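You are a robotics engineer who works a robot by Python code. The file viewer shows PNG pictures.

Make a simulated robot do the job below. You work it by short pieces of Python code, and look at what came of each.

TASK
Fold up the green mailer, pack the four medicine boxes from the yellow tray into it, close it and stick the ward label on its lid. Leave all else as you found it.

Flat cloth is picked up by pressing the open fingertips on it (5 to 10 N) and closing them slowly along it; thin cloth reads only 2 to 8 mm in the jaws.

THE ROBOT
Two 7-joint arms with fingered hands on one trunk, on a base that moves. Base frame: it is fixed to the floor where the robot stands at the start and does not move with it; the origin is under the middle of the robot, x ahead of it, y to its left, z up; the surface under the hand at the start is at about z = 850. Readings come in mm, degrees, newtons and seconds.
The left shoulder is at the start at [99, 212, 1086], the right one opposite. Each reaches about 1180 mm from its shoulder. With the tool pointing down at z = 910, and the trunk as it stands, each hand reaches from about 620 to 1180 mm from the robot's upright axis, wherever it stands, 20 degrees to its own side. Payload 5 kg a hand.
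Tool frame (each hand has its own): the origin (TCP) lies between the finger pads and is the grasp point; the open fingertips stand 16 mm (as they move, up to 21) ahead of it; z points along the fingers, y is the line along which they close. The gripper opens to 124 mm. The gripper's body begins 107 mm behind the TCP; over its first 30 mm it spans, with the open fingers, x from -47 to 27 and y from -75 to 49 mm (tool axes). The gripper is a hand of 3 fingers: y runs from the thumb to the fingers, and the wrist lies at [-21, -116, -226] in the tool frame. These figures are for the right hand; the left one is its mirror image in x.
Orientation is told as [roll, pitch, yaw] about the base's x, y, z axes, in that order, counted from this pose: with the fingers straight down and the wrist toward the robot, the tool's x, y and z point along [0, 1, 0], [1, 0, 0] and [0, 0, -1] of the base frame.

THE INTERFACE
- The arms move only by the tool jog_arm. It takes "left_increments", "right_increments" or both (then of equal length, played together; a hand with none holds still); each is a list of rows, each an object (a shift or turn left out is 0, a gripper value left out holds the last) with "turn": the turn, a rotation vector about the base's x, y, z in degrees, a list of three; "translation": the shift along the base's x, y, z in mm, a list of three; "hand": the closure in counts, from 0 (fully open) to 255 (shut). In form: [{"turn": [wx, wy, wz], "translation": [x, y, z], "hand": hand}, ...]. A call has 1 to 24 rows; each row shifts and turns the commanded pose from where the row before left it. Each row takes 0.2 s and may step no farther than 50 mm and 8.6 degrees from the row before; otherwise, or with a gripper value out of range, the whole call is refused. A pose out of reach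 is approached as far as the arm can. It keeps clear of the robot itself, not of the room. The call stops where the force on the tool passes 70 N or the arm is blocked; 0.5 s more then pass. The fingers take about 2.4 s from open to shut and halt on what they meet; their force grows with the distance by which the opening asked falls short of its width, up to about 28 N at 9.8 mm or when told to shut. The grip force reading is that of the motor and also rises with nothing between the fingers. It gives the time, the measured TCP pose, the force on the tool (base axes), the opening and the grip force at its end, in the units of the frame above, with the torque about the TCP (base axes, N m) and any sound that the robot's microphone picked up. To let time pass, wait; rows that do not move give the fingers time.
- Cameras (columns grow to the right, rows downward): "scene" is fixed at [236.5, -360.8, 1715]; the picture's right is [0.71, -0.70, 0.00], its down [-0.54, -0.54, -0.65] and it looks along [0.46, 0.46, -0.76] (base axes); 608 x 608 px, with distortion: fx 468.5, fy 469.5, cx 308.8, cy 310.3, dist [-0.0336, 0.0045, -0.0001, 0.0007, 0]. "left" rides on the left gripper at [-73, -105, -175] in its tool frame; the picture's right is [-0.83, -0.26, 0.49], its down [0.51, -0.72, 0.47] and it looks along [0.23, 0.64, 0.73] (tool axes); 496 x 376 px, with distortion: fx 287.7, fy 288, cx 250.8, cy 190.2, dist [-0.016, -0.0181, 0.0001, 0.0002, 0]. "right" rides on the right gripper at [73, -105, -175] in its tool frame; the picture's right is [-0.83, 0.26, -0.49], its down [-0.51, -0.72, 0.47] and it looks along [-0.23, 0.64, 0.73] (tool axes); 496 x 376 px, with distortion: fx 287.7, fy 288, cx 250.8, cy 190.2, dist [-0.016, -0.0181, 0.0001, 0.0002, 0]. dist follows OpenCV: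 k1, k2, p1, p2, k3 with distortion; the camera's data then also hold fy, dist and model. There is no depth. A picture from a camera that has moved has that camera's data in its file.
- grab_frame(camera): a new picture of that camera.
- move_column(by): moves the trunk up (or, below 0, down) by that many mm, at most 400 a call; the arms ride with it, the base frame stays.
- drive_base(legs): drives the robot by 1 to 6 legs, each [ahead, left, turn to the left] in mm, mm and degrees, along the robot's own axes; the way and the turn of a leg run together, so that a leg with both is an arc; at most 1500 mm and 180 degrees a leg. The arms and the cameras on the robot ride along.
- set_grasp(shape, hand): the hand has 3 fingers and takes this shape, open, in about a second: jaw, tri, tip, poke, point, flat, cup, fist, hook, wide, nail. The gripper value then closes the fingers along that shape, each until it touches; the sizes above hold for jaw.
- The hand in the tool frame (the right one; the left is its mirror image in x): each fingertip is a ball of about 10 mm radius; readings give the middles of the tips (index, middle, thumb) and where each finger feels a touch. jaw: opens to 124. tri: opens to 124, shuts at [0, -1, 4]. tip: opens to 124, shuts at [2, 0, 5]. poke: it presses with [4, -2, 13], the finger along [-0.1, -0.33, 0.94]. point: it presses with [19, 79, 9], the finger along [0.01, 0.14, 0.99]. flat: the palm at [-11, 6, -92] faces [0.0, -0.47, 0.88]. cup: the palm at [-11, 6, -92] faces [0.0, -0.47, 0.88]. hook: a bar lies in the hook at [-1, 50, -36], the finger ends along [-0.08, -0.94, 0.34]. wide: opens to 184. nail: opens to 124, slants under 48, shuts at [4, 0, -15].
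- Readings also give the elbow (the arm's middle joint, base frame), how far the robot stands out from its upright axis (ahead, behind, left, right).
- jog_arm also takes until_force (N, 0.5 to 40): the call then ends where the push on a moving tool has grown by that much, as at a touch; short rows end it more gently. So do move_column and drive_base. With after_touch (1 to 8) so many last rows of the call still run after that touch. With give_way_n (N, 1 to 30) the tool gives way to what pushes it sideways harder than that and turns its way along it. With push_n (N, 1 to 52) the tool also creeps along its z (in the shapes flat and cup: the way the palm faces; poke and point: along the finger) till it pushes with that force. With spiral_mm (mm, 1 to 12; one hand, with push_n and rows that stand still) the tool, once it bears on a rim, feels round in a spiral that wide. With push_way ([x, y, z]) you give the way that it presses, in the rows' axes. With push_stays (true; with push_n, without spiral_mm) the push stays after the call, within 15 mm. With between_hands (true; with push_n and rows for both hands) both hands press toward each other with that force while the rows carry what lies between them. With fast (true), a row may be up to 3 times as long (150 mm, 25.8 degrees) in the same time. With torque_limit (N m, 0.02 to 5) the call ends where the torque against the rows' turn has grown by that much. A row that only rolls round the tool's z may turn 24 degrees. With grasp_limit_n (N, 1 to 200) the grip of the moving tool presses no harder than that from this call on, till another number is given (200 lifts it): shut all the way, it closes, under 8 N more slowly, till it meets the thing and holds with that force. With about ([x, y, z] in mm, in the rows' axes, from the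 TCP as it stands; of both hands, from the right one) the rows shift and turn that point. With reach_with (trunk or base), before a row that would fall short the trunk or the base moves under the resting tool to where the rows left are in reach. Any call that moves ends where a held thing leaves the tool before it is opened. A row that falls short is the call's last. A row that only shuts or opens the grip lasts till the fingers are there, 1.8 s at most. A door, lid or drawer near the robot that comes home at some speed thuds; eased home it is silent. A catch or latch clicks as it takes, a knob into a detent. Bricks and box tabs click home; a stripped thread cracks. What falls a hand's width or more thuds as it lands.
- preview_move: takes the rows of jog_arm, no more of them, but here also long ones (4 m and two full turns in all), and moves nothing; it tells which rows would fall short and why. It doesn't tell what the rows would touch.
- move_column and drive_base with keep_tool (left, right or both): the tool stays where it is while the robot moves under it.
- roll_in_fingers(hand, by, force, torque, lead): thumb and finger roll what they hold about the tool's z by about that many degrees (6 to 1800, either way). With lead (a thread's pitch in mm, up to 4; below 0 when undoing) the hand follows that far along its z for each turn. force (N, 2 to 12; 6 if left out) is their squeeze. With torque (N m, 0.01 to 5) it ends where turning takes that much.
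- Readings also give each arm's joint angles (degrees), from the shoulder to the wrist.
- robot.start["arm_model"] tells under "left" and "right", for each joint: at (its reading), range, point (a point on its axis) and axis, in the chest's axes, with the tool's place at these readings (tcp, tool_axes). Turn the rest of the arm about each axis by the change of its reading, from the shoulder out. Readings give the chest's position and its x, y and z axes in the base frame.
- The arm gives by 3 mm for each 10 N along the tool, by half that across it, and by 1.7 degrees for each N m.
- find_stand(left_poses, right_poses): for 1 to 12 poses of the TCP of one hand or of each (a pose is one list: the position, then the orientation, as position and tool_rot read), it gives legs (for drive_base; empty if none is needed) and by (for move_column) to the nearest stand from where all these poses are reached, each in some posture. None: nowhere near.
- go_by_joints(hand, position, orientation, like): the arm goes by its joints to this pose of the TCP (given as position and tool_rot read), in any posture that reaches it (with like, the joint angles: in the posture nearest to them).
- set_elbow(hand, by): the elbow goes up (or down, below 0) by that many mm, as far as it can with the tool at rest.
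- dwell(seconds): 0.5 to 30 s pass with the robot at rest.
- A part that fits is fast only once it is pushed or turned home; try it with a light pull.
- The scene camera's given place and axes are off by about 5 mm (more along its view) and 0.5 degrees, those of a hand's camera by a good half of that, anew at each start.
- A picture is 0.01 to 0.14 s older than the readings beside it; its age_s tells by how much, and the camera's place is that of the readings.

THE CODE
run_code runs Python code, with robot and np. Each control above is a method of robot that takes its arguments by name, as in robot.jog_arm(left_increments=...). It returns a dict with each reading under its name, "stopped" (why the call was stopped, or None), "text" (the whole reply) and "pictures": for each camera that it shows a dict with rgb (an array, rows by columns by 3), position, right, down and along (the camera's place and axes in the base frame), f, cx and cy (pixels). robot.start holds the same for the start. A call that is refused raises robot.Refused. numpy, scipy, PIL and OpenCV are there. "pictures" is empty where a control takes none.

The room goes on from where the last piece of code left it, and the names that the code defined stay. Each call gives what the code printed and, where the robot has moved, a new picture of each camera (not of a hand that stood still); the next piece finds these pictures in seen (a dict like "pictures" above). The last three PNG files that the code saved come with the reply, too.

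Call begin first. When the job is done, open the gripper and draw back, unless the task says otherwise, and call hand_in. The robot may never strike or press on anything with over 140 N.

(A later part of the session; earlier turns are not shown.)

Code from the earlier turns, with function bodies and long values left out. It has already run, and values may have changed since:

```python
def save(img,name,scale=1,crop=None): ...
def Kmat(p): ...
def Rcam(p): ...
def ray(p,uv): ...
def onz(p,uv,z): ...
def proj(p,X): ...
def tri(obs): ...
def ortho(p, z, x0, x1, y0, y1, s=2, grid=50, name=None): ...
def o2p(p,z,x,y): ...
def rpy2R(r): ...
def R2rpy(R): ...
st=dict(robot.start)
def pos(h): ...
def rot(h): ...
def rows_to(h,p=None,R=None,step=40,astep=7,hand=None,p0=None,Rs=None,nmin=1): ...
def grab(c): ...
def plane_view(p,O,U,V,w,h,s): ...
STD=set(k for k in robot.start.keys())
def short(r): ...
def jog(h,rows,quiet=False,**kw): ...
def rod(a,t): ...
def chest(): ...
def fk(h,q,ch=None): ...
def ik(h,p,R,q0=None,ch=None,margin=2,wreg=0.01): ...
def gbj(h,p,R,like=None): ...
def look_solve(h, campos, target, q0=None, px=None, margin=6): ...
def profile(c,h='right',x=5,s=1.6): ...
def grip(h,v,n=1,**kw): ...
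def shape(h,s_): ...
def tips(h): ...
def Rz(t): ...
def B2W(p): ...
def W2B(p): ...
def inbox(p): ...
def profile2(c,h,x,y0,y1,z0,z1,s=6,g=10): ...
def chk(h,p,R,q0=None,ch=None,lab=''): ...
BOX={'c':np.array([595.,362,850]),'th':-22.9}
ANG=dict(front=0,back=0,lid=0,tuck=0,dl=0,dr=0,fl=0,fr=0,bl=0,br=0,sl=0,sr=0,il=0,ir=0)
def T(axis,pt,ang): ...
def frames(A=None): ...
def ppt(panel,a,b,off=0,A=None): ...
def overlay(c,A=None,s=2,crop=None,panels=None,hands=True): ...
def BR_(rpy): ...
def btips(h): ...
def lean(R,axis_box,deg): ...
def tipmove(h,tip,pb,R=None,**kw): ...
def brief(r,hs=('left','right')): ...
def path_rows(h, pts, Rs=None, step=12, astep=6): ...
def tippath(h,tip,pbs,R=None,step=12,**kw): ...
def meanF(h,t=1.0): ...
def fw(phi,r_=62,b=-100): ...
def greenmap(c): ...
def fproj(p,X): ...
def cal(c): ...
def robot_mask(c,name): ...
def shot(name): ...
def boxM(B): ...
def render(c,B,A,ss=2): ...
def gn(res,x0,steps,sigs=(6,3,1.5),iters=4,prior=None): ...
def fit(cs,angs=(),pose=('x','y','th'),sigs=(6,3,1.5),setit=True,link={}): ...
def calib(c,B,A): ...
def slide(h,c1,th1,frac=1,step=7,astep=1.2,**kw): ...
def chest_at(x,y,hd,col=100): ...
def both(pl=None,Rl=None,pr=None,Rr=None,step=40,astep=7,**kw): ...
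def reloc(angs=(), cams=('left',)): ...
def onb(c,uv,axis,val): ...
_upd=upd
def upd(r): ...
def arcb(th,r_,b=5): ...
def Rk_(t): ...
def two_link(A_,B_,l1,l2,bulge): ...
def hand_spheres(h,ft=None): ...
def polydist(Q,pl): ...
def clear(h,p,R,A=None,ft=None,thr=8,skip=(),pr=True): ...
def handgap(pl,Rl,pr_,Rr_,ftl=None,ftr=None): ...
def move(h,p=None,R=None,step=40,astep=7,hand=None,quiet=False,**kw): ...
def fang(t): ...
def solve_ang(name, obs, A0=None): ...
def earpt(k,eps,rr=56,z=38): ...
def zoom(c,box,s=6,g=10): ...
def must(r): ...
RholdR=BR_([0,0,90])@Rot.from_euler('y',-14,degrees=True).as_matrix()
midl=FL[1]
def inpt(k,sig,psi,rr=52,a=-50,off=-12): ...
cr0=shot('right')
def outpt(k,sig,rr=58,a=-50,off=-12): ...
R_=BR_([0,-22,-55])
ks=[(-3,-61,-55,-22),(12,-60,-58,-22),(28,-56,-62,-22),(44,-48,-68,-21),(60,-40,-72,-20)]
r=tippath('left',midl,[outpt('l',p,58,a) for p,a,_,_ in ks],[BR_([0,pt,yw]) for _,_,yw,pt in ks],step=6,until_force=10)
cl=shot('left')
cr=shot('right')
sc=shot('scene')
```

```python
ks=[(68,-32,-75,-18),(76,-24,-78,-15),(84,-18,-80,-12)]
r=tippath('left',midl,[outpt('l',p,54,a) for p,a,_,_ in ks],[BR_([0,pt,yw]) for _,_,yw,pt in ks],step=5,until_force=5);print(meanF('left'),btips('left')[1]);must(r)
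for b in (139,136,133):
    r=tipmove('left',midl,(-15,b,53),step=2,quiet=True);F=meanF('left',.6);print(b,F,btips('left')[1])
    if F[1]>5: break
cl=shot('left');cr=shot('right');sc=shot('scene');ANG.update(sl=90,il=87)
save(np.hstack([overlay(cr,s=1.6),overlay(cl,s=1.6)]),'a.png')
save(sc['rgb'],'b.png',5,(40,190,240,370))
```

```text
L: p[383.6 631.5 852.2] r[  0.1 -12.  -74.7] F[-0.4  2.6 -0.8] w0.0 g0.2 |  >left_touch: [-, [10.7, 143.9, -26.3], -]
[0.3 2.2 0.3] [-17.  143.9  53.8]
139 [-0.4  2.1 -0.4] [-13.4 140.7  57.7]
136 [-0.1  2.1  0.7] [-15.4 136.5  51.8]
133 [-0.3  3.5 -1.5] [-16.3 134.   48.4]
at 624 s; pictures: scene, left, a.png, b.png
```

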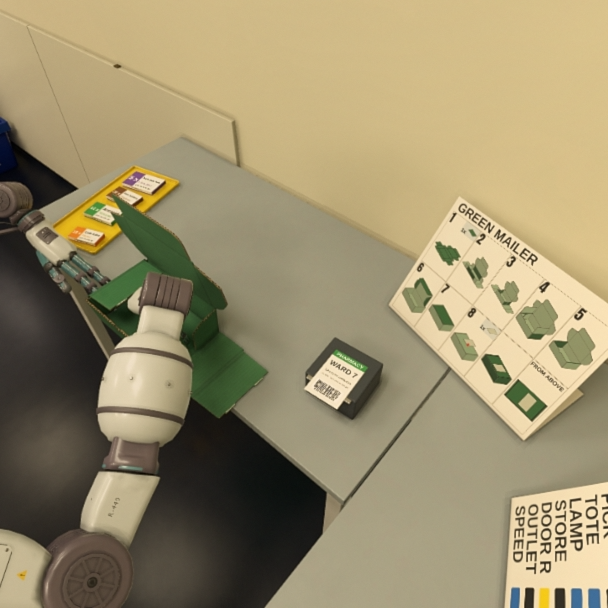

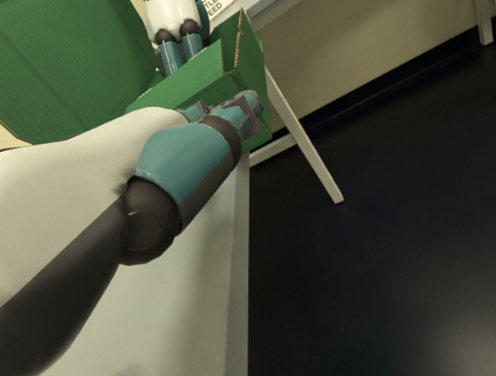

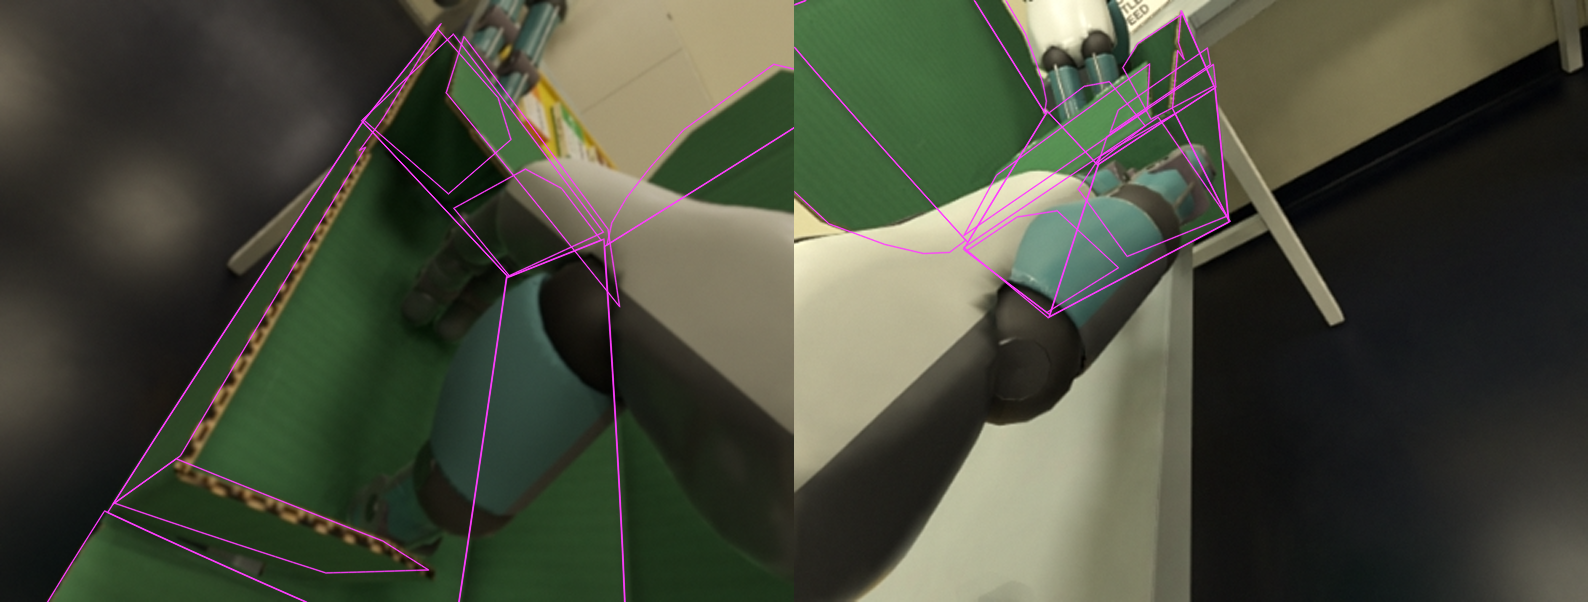

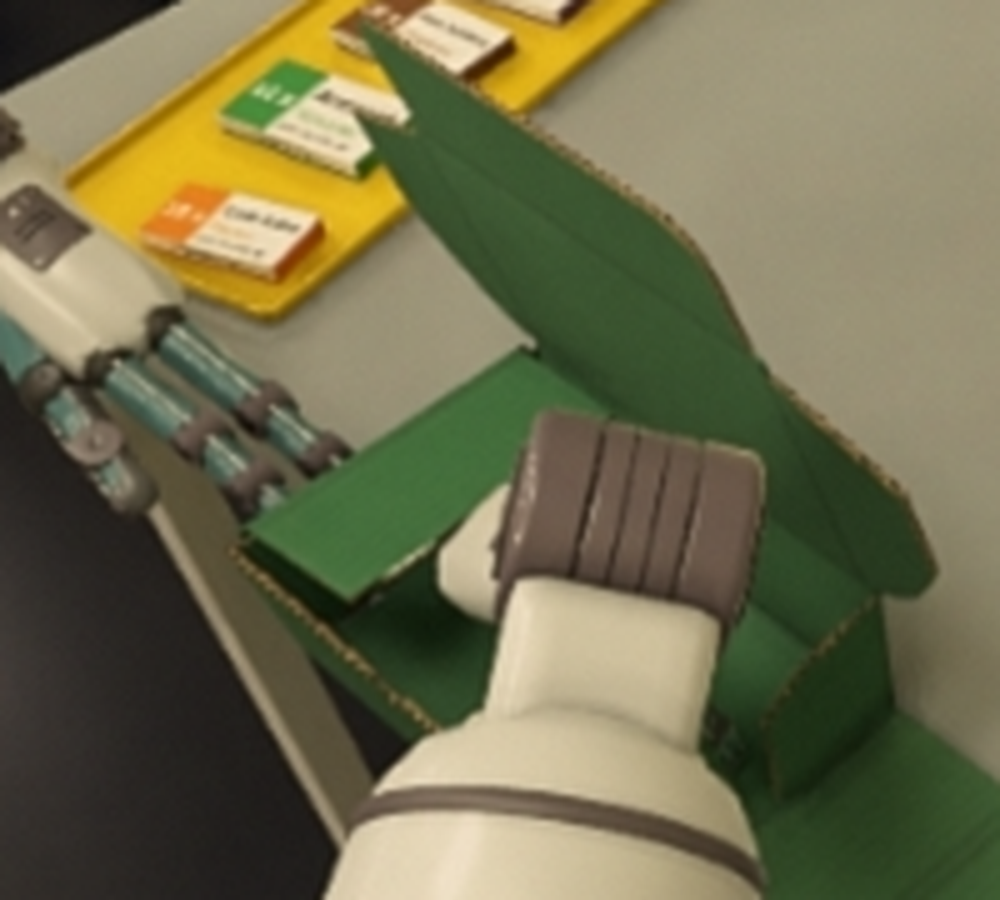

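```python
r=tipmove('left',midl,(-20,190,52),step=6)
r=tipmove('left',midl,(-30,270,140),BR_([0,0,-85]),step=20)
shape('left','jaw')
def jawft(h,D):
    sx=1 if h=='right' else -1
    return np.array([[sx*8.5,D/2,4.8],[-sx*15.7,D/2,4.8],[0,-D/2,3.5]])
def clos(D): return int(np.clip(round((142.5-D)/0.472),0,255))
def pinchpose(k,Tb,Fb,a=-12):
    # thumb outside; Tb,Fb = (|b|,z)
    s=1 if k=='l' else -1;Tb=np.array(Tb,float);Fb=np.array(Fb,float);d=Fb-Tb;D=np.linalg.norm(d);al=np.degrees(np.arctan2(d[1],-d[0]))
    R_=BR_([0,-al,-s*90]);m=(Tb+Fb)/2
    return B2W([a,s*m[0],m[1]])-R_[:,2]*4.2,R_,D,al
def ipz(psi,rr=55): p=inpt('l',90,psi,rr);return (p[1],p[2])
KEY=[(65,87,(185,55),(100,128)),(65,87,(165,50),(83,124)),(80,87,(148,50),(68,116)),(90,87,(139,50),(63,106))]+[(90,p,(138.5,z),ipz(p)) for p,z in ((90,50),(103,48),(115,45),(128,42),(140,38),(150,34),(160,31),(170,28),(180,26))]
for sg,ps,Tb,Fb in KEY:
    p_,R_,D,al=pinchpose('l',Tb,Fb);ft=jawft('left',D)
    print(sg,ps,round(D),round(al),handgap(p_,R_,pos('right'),rot('right'),ft),end=' ');clear('left',p_,R_,{'sl':sg,'il':ps},ft,thr=6)
for i in (0,4,12): p_,R_,D,al=pinchpose('l',*KEY[i][2:]);chk('left',p_,R_,st['left_joint angles'])
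cl=shot('left');cr=shot('right');ANG.update(sl=66,il=87)
save(np.hstack([overlay(cr,s=1.6),overlay(cl,s=1.6)]),'a.png')
```

```text
L: p[376.5 678.9 851. ] r[  0.2 -12.1 -74.6] F[ 0.4  0.5 -0.3] w0.0 g0.1 | 
L: p[366.  767.6 964.3] r[ -0.3   0.  -79.9] F[-0.2 -0.1  0.1] w0.0 g0.1 | 
65 87 112 41 (70, 'middleT', 'middle') left [-12. 145.  95.] {'il:middleT': 4, 'il:indexT': 4}
65 87 110 42 (52, 'middleT', 'middle') left [-12. 127.  90.] {'sl:thumbT': 3, 'il:middleT': 0, 'il:indexT': 0}
80 87 104 40 (35, 'middleT', 'middle') left [-12. 111.  86.] {'sl:thumbT': 2, 'il:middleT': 3, 'il:indexT': 3}
90 87 94 36 (27, 'middleT', 'middle') left [-12. 103.  81.] {'fl:thumbT': 4, 'sl:thumbT': 1, 'il:middleT': 5, 'il:indexT': 5}
90 90 87 33 (26, 'middleT', 'middle') left [-12. 104.  77.] {'fl:thumbT': 3, 'sl:thumbT': 1, 'il:middleT': -1, 'il:indexT': -1}
90 103 83 26 (20, 'middleT', 'middle') left [-12. 103.  70.] {'fl:thumbT': 3, 'sl:thumbT': 1, 'il:middleT': 0, 'il:indexT': 0}
90 115 78 20 (19, 'middleT', 'middle') left [-12. 103.  62.] {'fl:thumbT': 3, 'sl:thumbT': 1, 'il:middleT': 0, 'il:indexT': 0}
90 128 72 13 (21, 'middleT', 'middle') left [-12. 104.  54.] {'fl:thumbT': 3, 'sl:thumbT': 1, 'il:middleT': 0, 'il:indexT': 0}
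90 140 65 9 (22, 'middleT', 'middle') left [-12. 107.  47.] {'fl:thumbT': 3, 'sl:thumbT': 1, 'il:middleT': 0, 'il:indexT': 0}
90 150 58 6 (22, 'middle', 'middle') left [-12. 110.  41.] {'fl:thumbT': 3, 'sl:thumbT': 1, 'il:middleT': 0, 'il:indexT': 0}
90 160 50 3 (23, 'middle', 'middle') left [-12. 114.  37.] {'fl:thumbT': 3, 'sl:thumbT': 1, 'il:middleT': 0, 'il:indexT': 0}
90 170 41 1 (28, 'middle', 'middle') left [-12. 118.  32.] {'fl:thumbT': 3, 'sl:thumbT': 1, 'il:middleT': 0, 'il:indexT': 0}
90 180 32 -2 (35, 'middle', 'middle') left [-12. 122.  30.] {'bl:middleT': 5, 'fl:thumbT': 3, 'fl:indexT': 4, 'sl:thumbT': 0, 'il:middleT': 0, 'il:indexT': 0}
 left [435.5 518.9 944.7] [  0.  -40.7 -84.7] q [ 62.  35. -36.  92. 117. -64. -68.] err 0.0 0.0 elb [ 33. 922. 958.] wr [ 435.  755. 1040.]
 left [439.3 478.1 927. ] [ -0.  -32.8 -84.7] q [ 67.  33. -43.  93. 108. -61. -61.] err 0.0 0.0 elb [ 60. 910. 971.] wr [ 440.  699. 1054.]
 left [437.6 496.1 879.7] [ -0.    1.8 -84.7] q [ 80.  32. -58.  94.  83. -74. -39.] err 0.0 0.0 elb [ 124.  898. 1033.] wr [ 449.  606. 1109.]
at 630 s; pictures: scene, left, a.png
```

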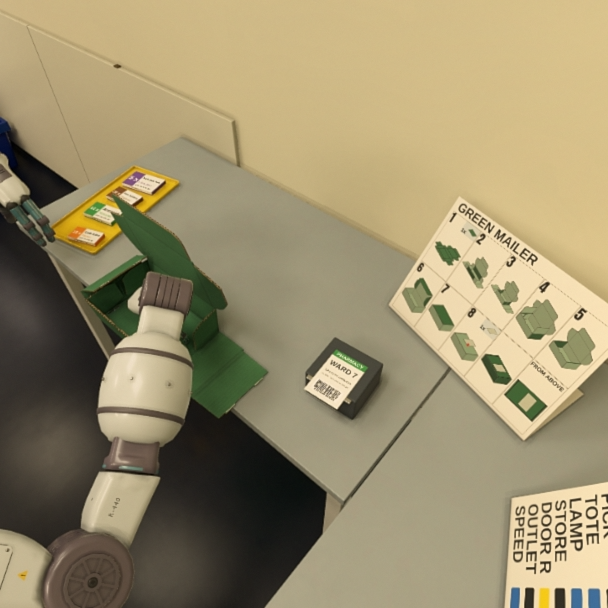

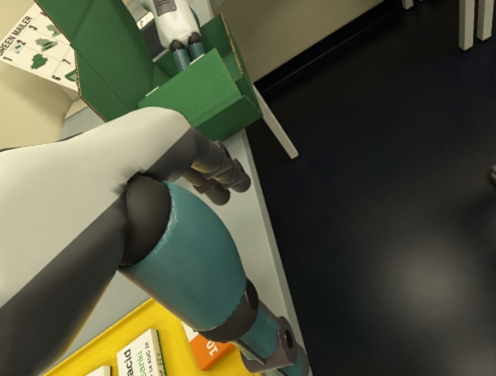

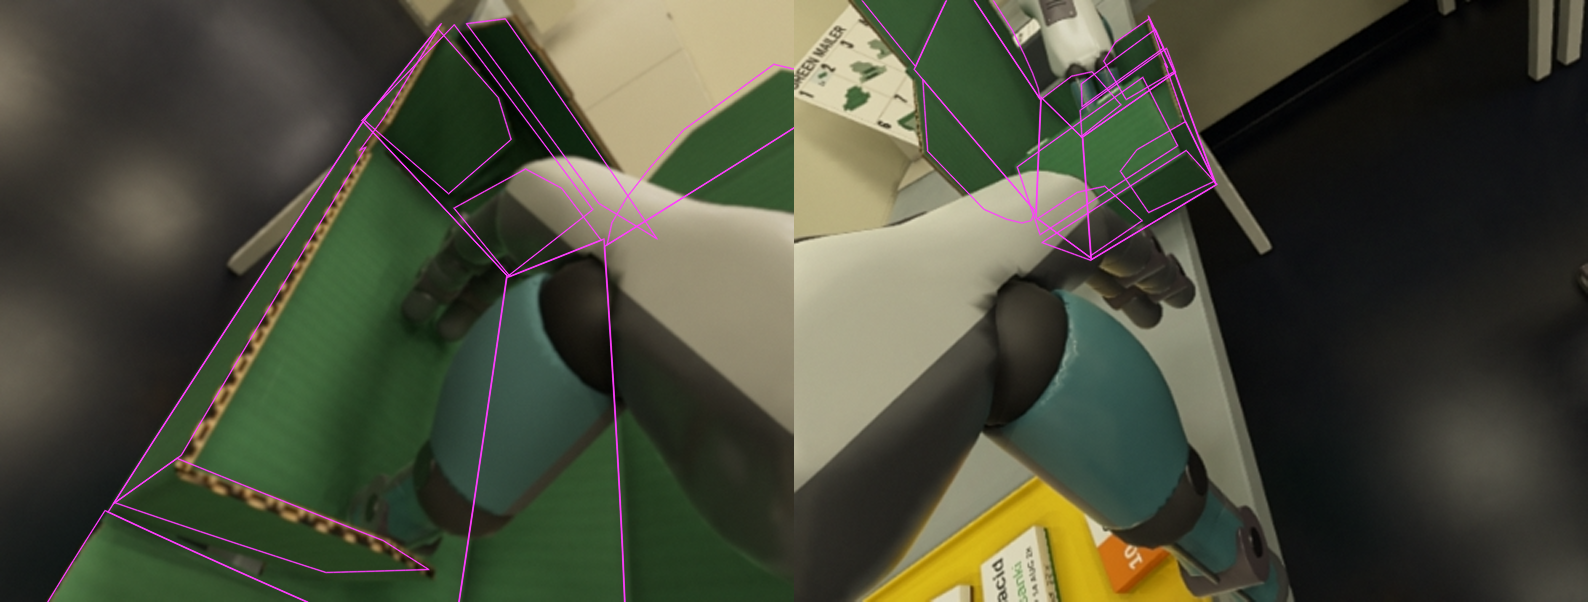

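```python
def pinchrun(h,k,keys,step=5,uf=10,a=-12):
    rows=[];p0=pos(h);R0_=rot(h);D0=np.linalg.norm(np.mean(st[h+'_fingertips'][:2],0)-st[h+'_fingertips'][2]) if CD.get(h) is None else CD[h]
    for _,_,Tb,Fb in keys:
        p_,R_,D,al=pinchpose(k,Tb,Fb,a);rr=rows_to(h,p_,R_,step,3,p0=p0,Rs=R0_,nmin=int(np.ceil(abs(D-D0)/5)) or 1)
        for i,x in enumerate(rr): x['hand']=clos(D0+(D-D0)*(i+1)/len(rr))
        rows+=rr;p0,R0_,D0=p_,R_,D
    r=jog(h,rows,until_force=uf);CD[h]=D0 if not r['stopped'] else None
    print('   F',meanF(h,.6),'tips',btips(h).round().tolist(),'g',st[h+'_grasp_force']);return r
CD={}
p_,R_,D,al=pinchpose('l',(215,75),(130,150))
r=move('left',p_,R_,step=25,hand=clos(D));grip('left',clos(D),2);CD['left']=D
must(pinchrun('left','l',KEY[:4]))
must(pinchrun('left','l',KEY[4:8]))
cl=shot('left');cr=shot('right');sc=shot('scene');ANG.update(sl=90,il=128)
save(np.hstack([overlay(cr,s=1.6),overlay(cl,s=1.6)]),'a.png')
```

```text
L: p[433.1 550.8 965.9] r[  0.  -41.2 -84.7] F[-0.1  0.2  1. ] w96.3 g0.1 | 
L: p[438.7 478.1 930.9] r[ -0.1 -36.6 -84.7] F[ 0.4  0.4 -0.8] w74.5 g0.0 |  >left_touch: [-, -, [0.2, -41.4, 8.5]]
   F [-0.4  1.1 -0.4] tips [[-21.0, 64.0, 105.0], [2.0, 64.0, 104.0], [-12.0, 142.0, 49.0]] g 0.1
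L: p[439.1 476.4 904.2] r[  0.3 -13.1 -84.5] F[ 0.6 -0.1  3.7] w47.3 g1.4 |  >left_touch: [[-8.3, 24.7, 10.3], [19.9, 30.6, 15.3], [0.2, -22.9, 5.4]]
   F [-0.2  0.4  2.3] tips [[-20.0, 69.0, 55.0], [3.0, 69.0, 57.0], [-12.0, 135.0, 43.0]] g 0.0
at 642 s; pictures: scene, left, a.png
```

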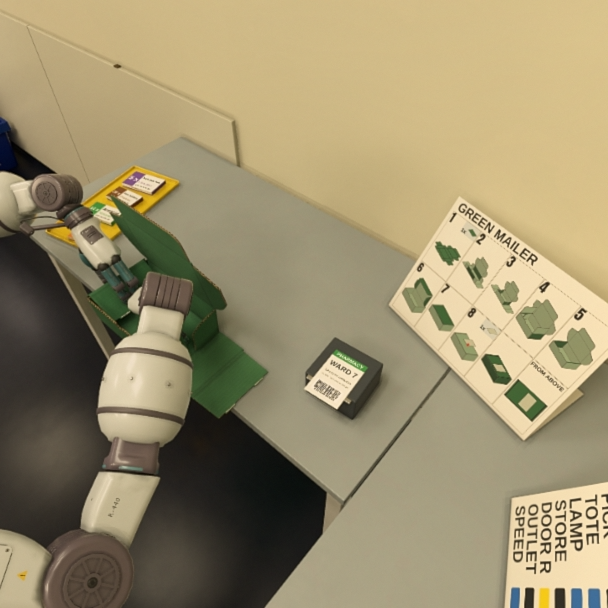

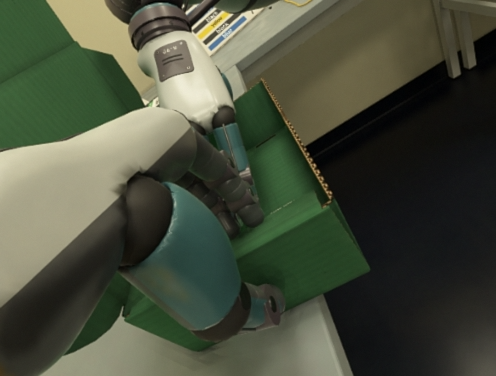

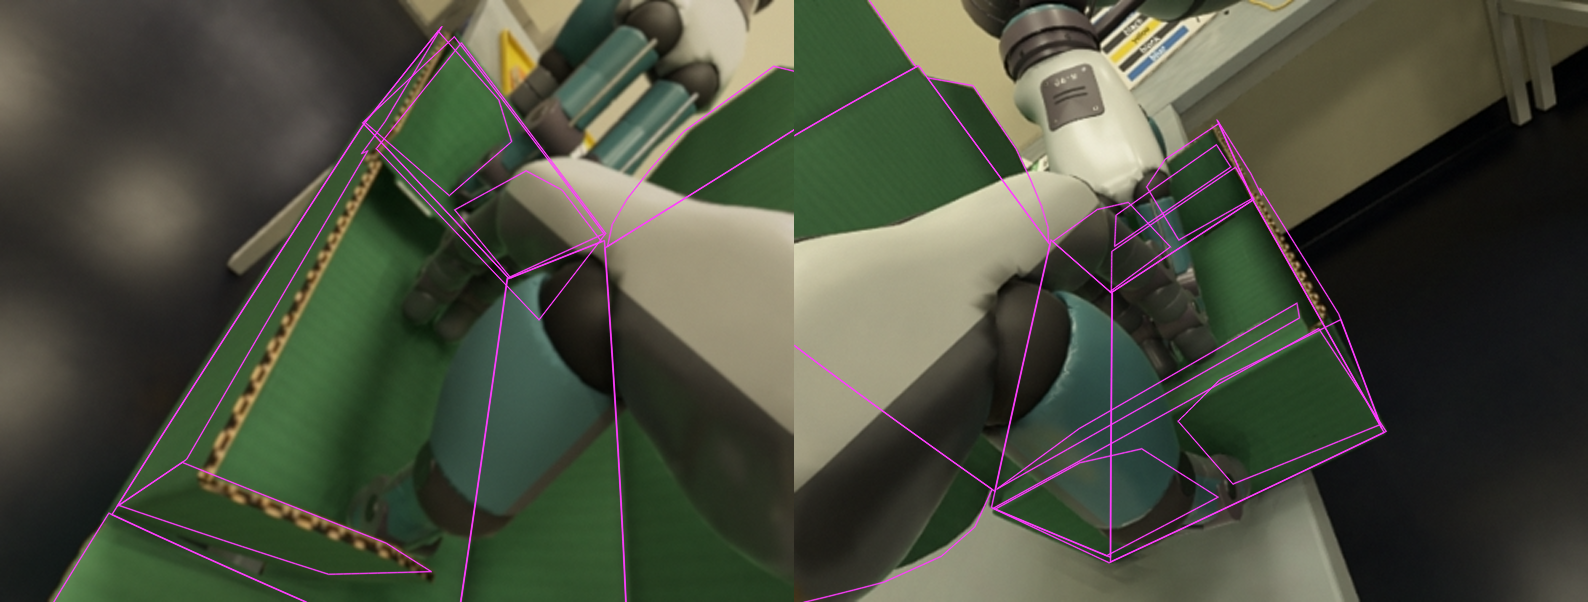

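```python
must(pinchrun('left','l',KEY[8:11]))
r=pinchrun('left','l',KEY[11:12]);print(r['text'] if 'sound' in r['text'] else '');must(r)
r=pinchrun('left','l',KEY[12:13]);must(r)
cl=shot('left');cr=shot('right');ANG.update(sl=90,il=180,front=89)
save(np.hstack([overlay(cr,s=1.6),overlay(cl,s=1.6)]),'a.png')
```

```text
L: p[437.9 486.3 886.6] r[ -0.1  -3.3 -84.9] F[-0.2 -1.2  2. ] w38.1 g5.3 |  >left_touch: [[-8.5, 21.3, 7.7], [15.0, 20.8, 6.9], -]
   F [-0.1 -1.5  1. ] tips [[-19.0, 86.0, 35.0], [4.0, 86.0, 33.0], [-12.0, 132.0, 34.0]] g 10.6
L: p[435.9 487.5 886.7] r[  0.3  -1.8 -84.7] F[ 2.5 -2.9  1.8] w25.8 g19.0 |  STOP:stopped in row 2 (left hand): the force on the tool changed by as much as was asked; the commanded pose now li >left_touch: [[-7.3, 15.7, 6.2], [15.1, 15.4, 6.3], [-1.3, -8.9, 1.3]]
   F [ 2.7 -3.6  1.7] tips [[-22.0, 92.0, 32.0], [1.0, 90.0, 33.0], [-15.0, 131.0, 34.0]] g 16.9

Traceback (most recent call last):
  File "code80", line 3, in <module>
    r=pinchrun('left','l',KEY[11:12]);print(r['text'] if 'sound' in r['text'] else '');must(r)
                                                                                       ~~~~^^^
  File "code67", line 4, in must
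    if r['stopped'] or short(r): raise RuntimeError('stopped')
                                 ^^^^^^^^^^^^^^^^^^^^^^^^^^^^^
RuntimeError: stopped
at 646 s; pictures: scene, left
```

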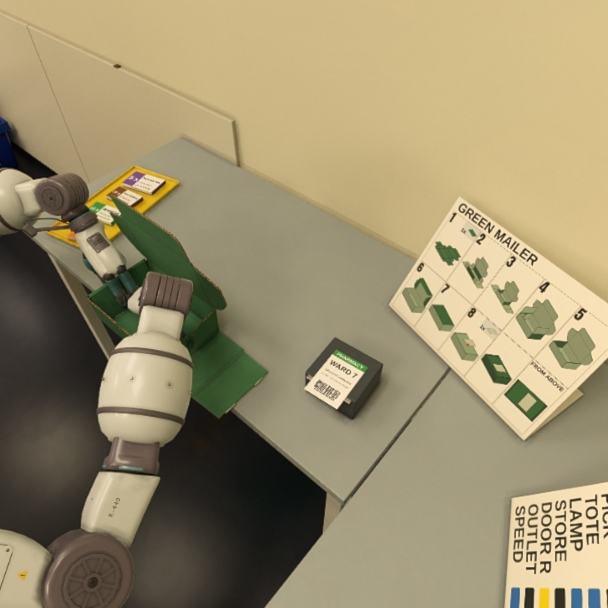

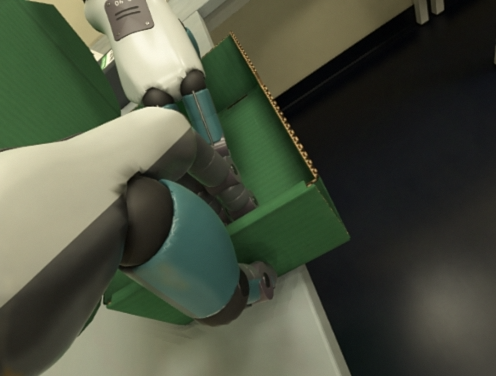

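```python
cl=shot('left');cr=shot('right');ANG.update(sl=90,il=160,front=89)
save(np.hstack([overlay(cr,s=1.7),overlay(cl,s=1.7)]),'a.png')
save(np.hstack([zoom(cr,(200,0,360,170),4,20),zoom(cl,(200,150,380,320),4,20)]),'b.png');print(btips('right'),st['right_ft_force'])
```

```text
[[ -1.6  13.5  15.2]
 [ 21.   13.9  19.4]
 [  7.  -92.8  16.3]] [-1.1, -0.2, 20.5]
at 646 s; pictures: a.png, b.png
```

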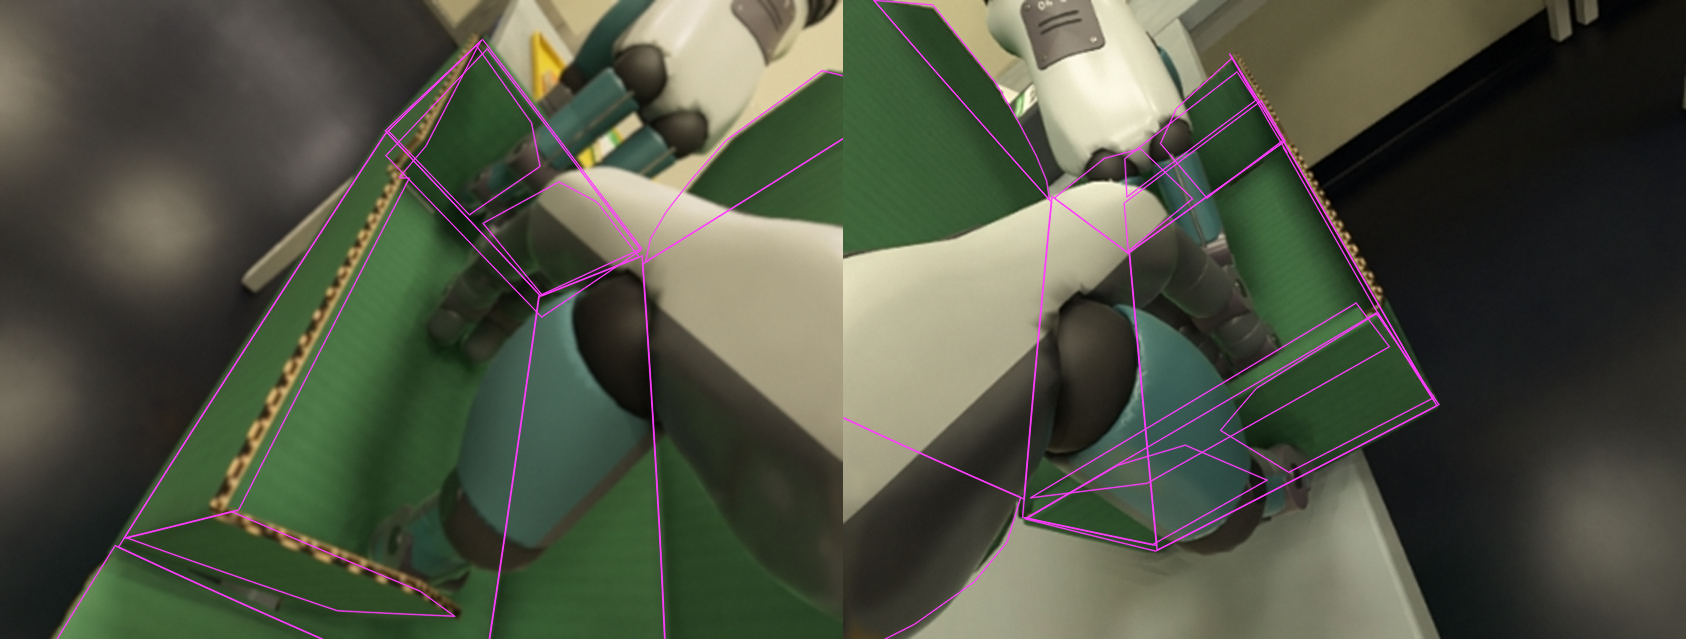

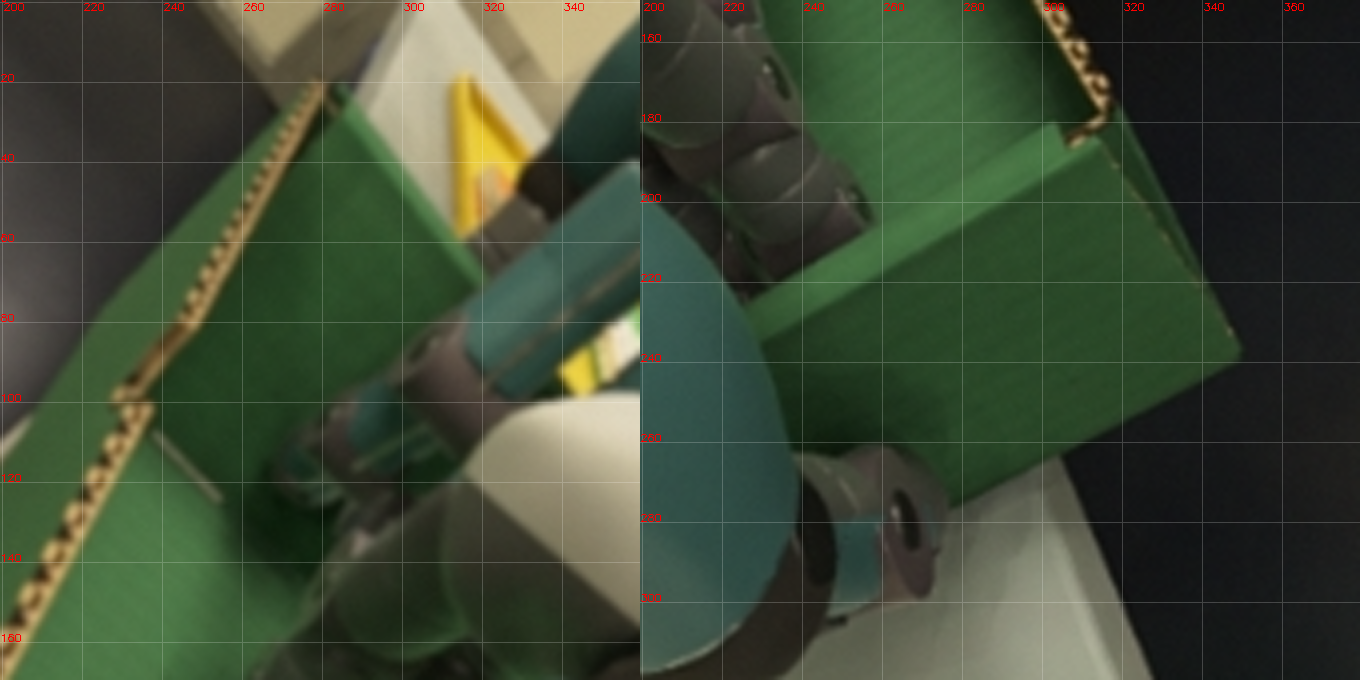

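```python
def bvec(v): return Rz(BOX['th'])@np.array(v,float)
def pstat(h):
    F=meanF(h,.6);print('   F',F,'tcp',W2B(pos(h)),'tips',btips(h).round().tolist(),'g',st[h+'_grasp_force'],'w',st[h+'_width'])
for c_,db in ((225,1.0),(240,1.5),(255,1.5)):
    r=jog('left',[{'translation':bvec([0,db/2,0]).tolist(),'hand':c_}]*2+[{'hand':c_}]*2);pstat('left')
    if st['left_width']<13 or r['stopped']: break
```

```text
L: p[436.  487.5 887. ] r[  0.3  -1.8 -84.8] F[ 1.6 -3.9  4.8] w23.1 g24.1 |  >left_mean force: [1.89, -3.5, 3.66] >left_touch: [[-7.4, 15.1, 6.1], [15.8, 15.0, 6.1], [-0.9, -8.7, 2.2]]
   F [ 1.  -3.7  4. ] tcp [-14.3 113.9  37.1] tips [[-22.0, 92.0, 33.0], [2.0, 91.0, 33.0], [-15.0, 131.0, 34.0]] g 22.7 w 22.6
L: p[437.7 488.1 884.9] r[  0.3  -1.8 -84.8] F[ 1.7 -4.4  1.8] w22.4 g28.4 |  >left_mean force: [1.09, -4.21, 3.22] >left_touch: [[-7.4, 14.0, 6.0], [15.2, 14.5, 6.9], [-0.8, -7.3, 2.2]]
   F [ 1.  -3.8  3.1] tcp [-12.6 114.7  34.9] tips [[-21.0, 95.0, 32.0], [2.0, 93.0, 32.0], [-14.0, 130.0, 32.0]] g 27.6 w 22.0
L: p[437.7 490.9 885.6] r[  0.2  -1.8 -84.8] F[ 2.2 -5.1  1.5] w21.5 g28.1 |  >left_mean force: [1.61, -5.31, 1.33] >left_touch: [[-7.6, 12.5, 4.9], [14.9, 13.3, 4.0], [-0.8, -6.9, 2.2]]
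   F [ 1.2 -5.   1.6] tcp [-12.4 117.4  35.5] tips [[-20.0, 97.0, 32.0], [2.0, 97.0, 32.0], [-13.0, 132.0, 33.0]] g 28.2 w 21.4
at 652 s; pictures: scene, left
```

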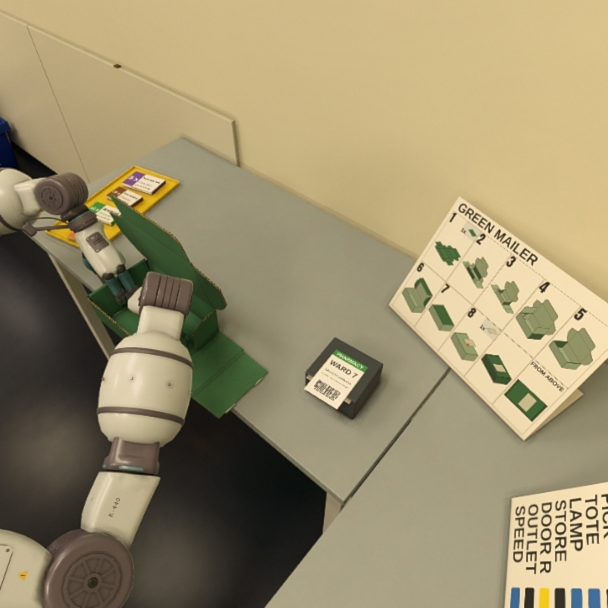

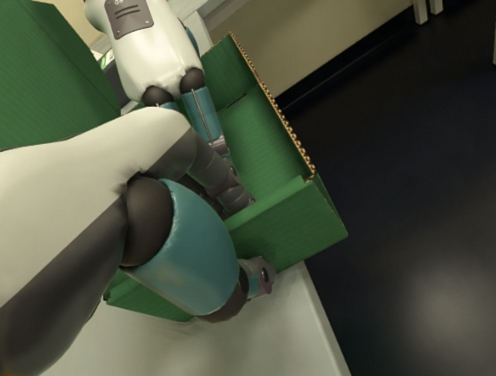

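```python
cr=shot('right')
save(zoom(cr,(215,70,315,170),7,10),'b.png')
r=move('right',pos('right')+[0,0,12],step=3,quiet=True)
r=move('right',B2W([-3,-42,105]),RholdR,step=15,quiet=True)
sol=look_solve('right',B2W([-30,-130,260]),B2W([0,115,15]),px=(130,150));clear('right',sol[0],sol[1]);print(handgap(pos('left'),rot('left'),sol[0],sol[1]))
sol2=look_solve('right',B2W([-60,-100,300]),B2W([0,115,15]),px=(150,60));clear('right',sol2[0],sol2[1]);print(handgap(pos('left'),rot('left'),sol2[0],sol2[1]))
```

```text
look right tcp [555.2 370.4 975.5] rpy [-12.6  -9.9  88.6] cam [ 442.6  243.1 1110.1] q [ 73.2  32.7 -32.8  89.6  81.1 -76.6 -53.7] elbow [ 171.2    8.5 1008.7]
right [ 94. -14. 126.] {'lid:thumbT': -12, 'lid:palm': -16, 'lid:indexT': 1, 'lid:index': -9, 'lid:thumb': -17, 'tuck:root': -25, 'tuck:palm': -18, 'tuck:index': -8, 'tuck:thumb': -17}
(67, 'palm', 'indexT')
look right tcp [ 565.9  347.5 1020.5] rpy [-31.9  12.1  89.2] cam [ 410.4  270.  1149.9] q [ 79.2  35.6 -40.8 100.8  60.4 -80.4 -53.1] elbow [ 186.9   -7.7 1048. ]
right [102. -37. 170.] {'lid:thumbT': -12, 'lid:palm': 6, 'lid:indexT': 0, 'lid:index': -12, 'lid:thumb': -12, 'tuck:thumbT': -9, 'tuck:root': 4, 'tuck:palm': -15, 'tuck:index': -9, 'tuck:middle': 1, 'tuck:thumb': -14}
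(76, 'palm', 'index')
at 656 s; pictures: scene, right, left, b.png
```

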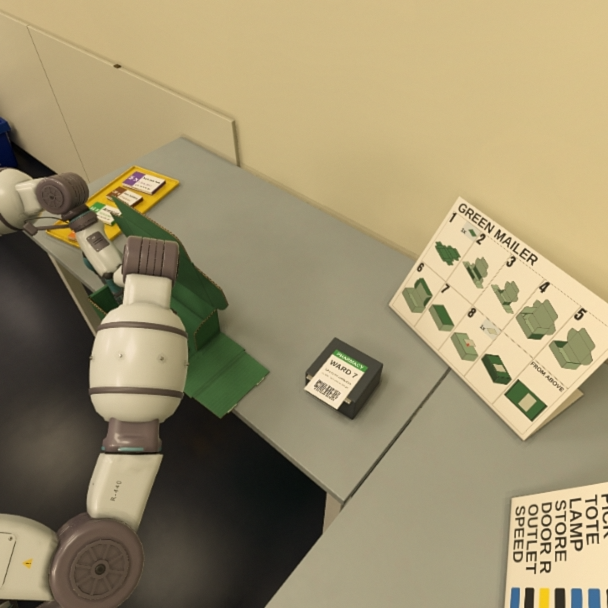

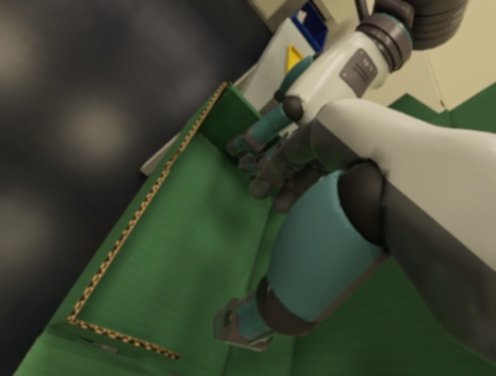

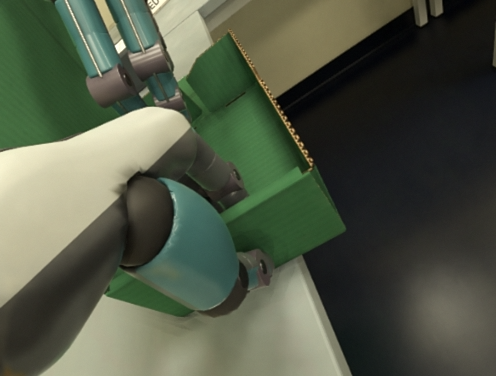

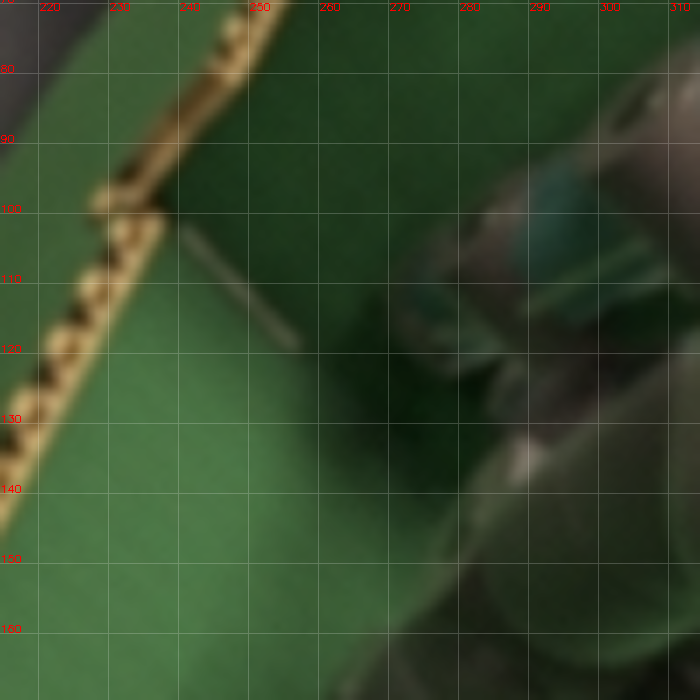

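```python
print(r['text'][:900]);pstat('left')
print(onb(cr,(249,110.5),2,4))
cl=shot('left');cr=shot('right')
save(np.hstack([zoom(cr,(170,70,290,200),5,20),zoom(cl,(200,140,360,303),4,20)[:650]]),'b.png')
```

```text
clock: 656.3
left_position: [438.7, 492.5, 884.4]
left_tool_rot: [-0.3, -2.0, -84.7]
left_ft_force: [0.3, 1.3, 1.5]
left_wrist_torque: [-0.06, -0.01, 0.05]
left_width: 12.5
left_grasp_force: 28.0
left_shape: jaw
left_fingertips: [[-8.3, 13.8, 4.2], [15.0, 14.5, 4.1], [-2.0, -9.5, 1.1]]
left_touch: [[-9.0, 8.0, 4.4], [15.0, 8.0, 3.6], [-1.6, -1.8, 1.0]]
left_joint angles: [82.0, 33.9, -61.8, 94.2, 88.2, -68.8, -41.0]
left_elbow: [120.3, 912.1, 1048.9]
right_position: [462.9, 332.8, 955.0]
right_tool_rot: [-14.1, 0.3, 95.5]
right_ft_force: [0.1, 0.5, -0.4]
right_wrist_torque: [0.02, -0.02, 0.0]
right_width: 87.1
right_grasp_force: 0.1
right_shape: jaw
right_fingertips: [[7.2, 54.0, 4.1], [-16.5, 53.6, 5.2], [0.1, -55.1, 2.4]]
right_joint angles: [68.4, 40.7, -34.7, 104.5, 79.4, -81.3, -52.6]
right_elbow: [127.9, -48.8, 1009.9]
right joints allow a turn about the tool's z of: [190.0, -150.0
   F [ 0.7 -0.1  2.5] tcp [-11.2 118.7  34.4] tips [[-20.0, 105.0, 31.0], [4.0, 104.0, 31.0], [-13.0, 128.0, 33.0]] g 27.9 w 12.5
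[-41.7 107.9   4. ]
at 657 s; pictures: scene, b.png
```

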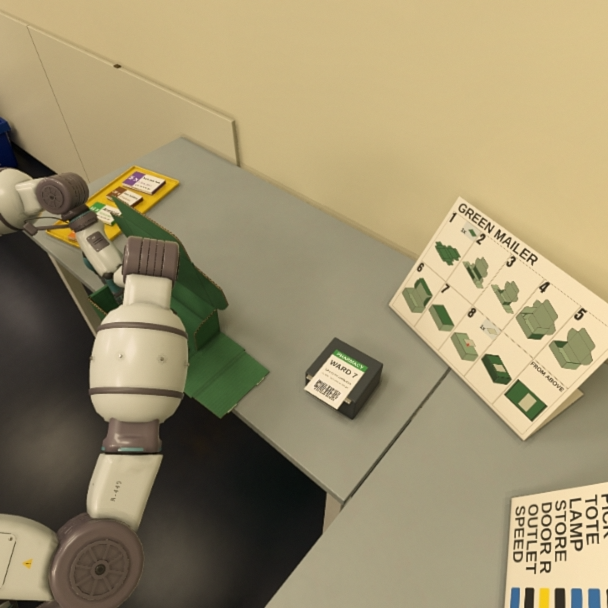

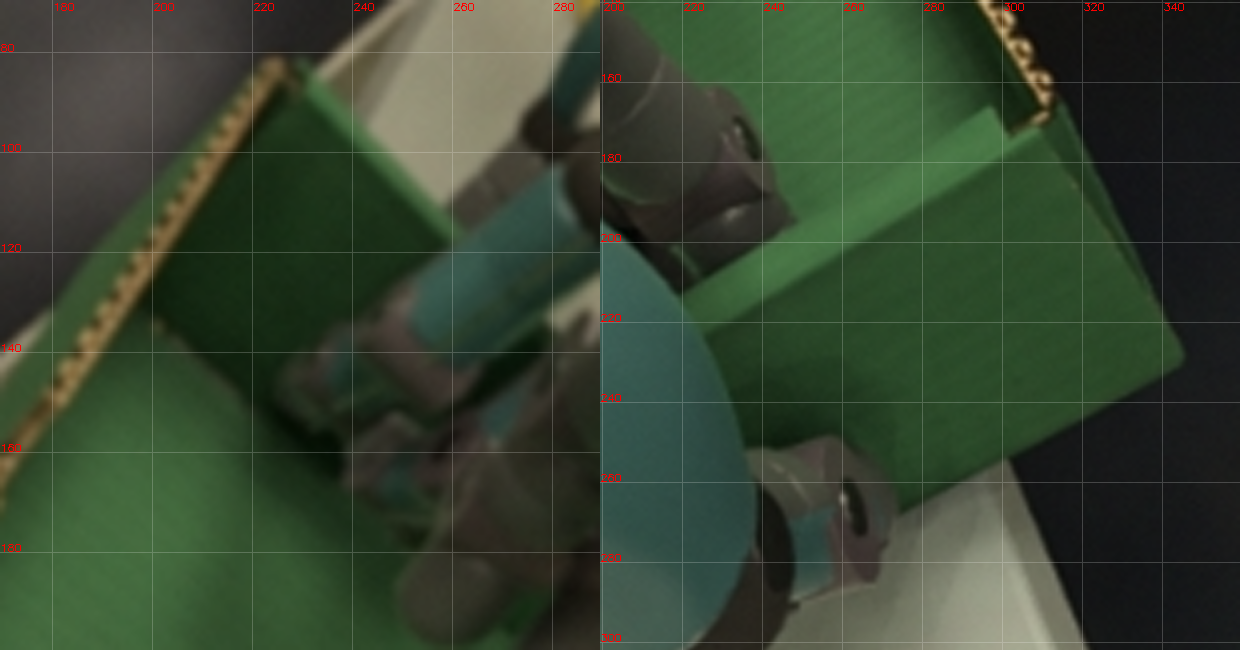

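```python
KNOWN=set(STD)|{'left_touch','right_touch','left_mean force','right_mean force','left_still pressing with','right_still pressing with'}
def upd(r):
    for k in ('left_touch','right_touch'): st[k]=r.get(k)
    for ln in r['text'].split('\n'):
        k=ln.split(':')[0]
        if k not in KNOWN and 'joints allow' not in k and not k.startswith('stopped') and 'out of reach' not in k: print('   !!',ln)
    return _upd(r)
def brief(r,hs=('left','right')):
    s=''
    for h in hs:
        s+=f"{h[0].upper()}: p{np.array(r[h+'_position'])} r{np.array(r[h+'_tool_rot'])} F{np.array(r[h+'_ft_force'])} w{r[h+'_width']} g{r[h+'_grasp_force']}"+(' T'+''.join('x' if t else '-' for t in r[h+'_touch']) if r.get(h+'_touch') else '')+' | '
    if r.get('stopped'): s+=' STOP:'+str(r['stopped'])[:90]
    for k in r:
        if 'out of reach' in k: s+=' '+k+': '+str(r[k])
    print(s)
for c_ in (220,200,170):
    grip('left',c_,2);print(st['left_width'],st['left_grasp_force'],st['left_touch'])
r=move('left',pos('left')+[0,0,80],step=15)
r=move('left',B2W([-60,230,170]),BR_([0,0,-70]),hand=0)
r=move('right',B2W([-60,-130,150]),RholdR,step=20)
cl=shot('left');cr=shot('right');sc=shot('scene');ANG.update(il=180,sl=90,front=87)
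fit([sc,cl],['back','lid'],sigs=(3,1.5))
save(np.hstack([overlay(cr,s=1.7),overlay(cl,s=1.7)]),'a.png')
```

```text
16.7 0.1 [[-9.2, 7.8, 4.1], None, [-0.7, -1.5, 1.2]]
25.5 0.2 None
37.4 0.0 None
L: p[438.3 492.4 965.2] r[ -0.2  -1.9 -84.9] F[ 0.2  0.  -0.5] w37.4 g0.0 | 
L: p[ 379.8  599.  1019.5] r[  0.2   0.1 -64.6] F[ 0.  -0.4 -0.3] w118.2 g0.1 | 
R: p[ 412.9  239.2 1000.5] r[-14.    0.   95.3] F[-0.4  0.  -0.4] w87.1 g0.1 | 
fit {'x': 460.4, 'y': 372.1, 'th': 6.1, 'back': 86.1, 'lid': 13.9} 1717.7
at 666 s; pictures: scene, right, left, a.png
```

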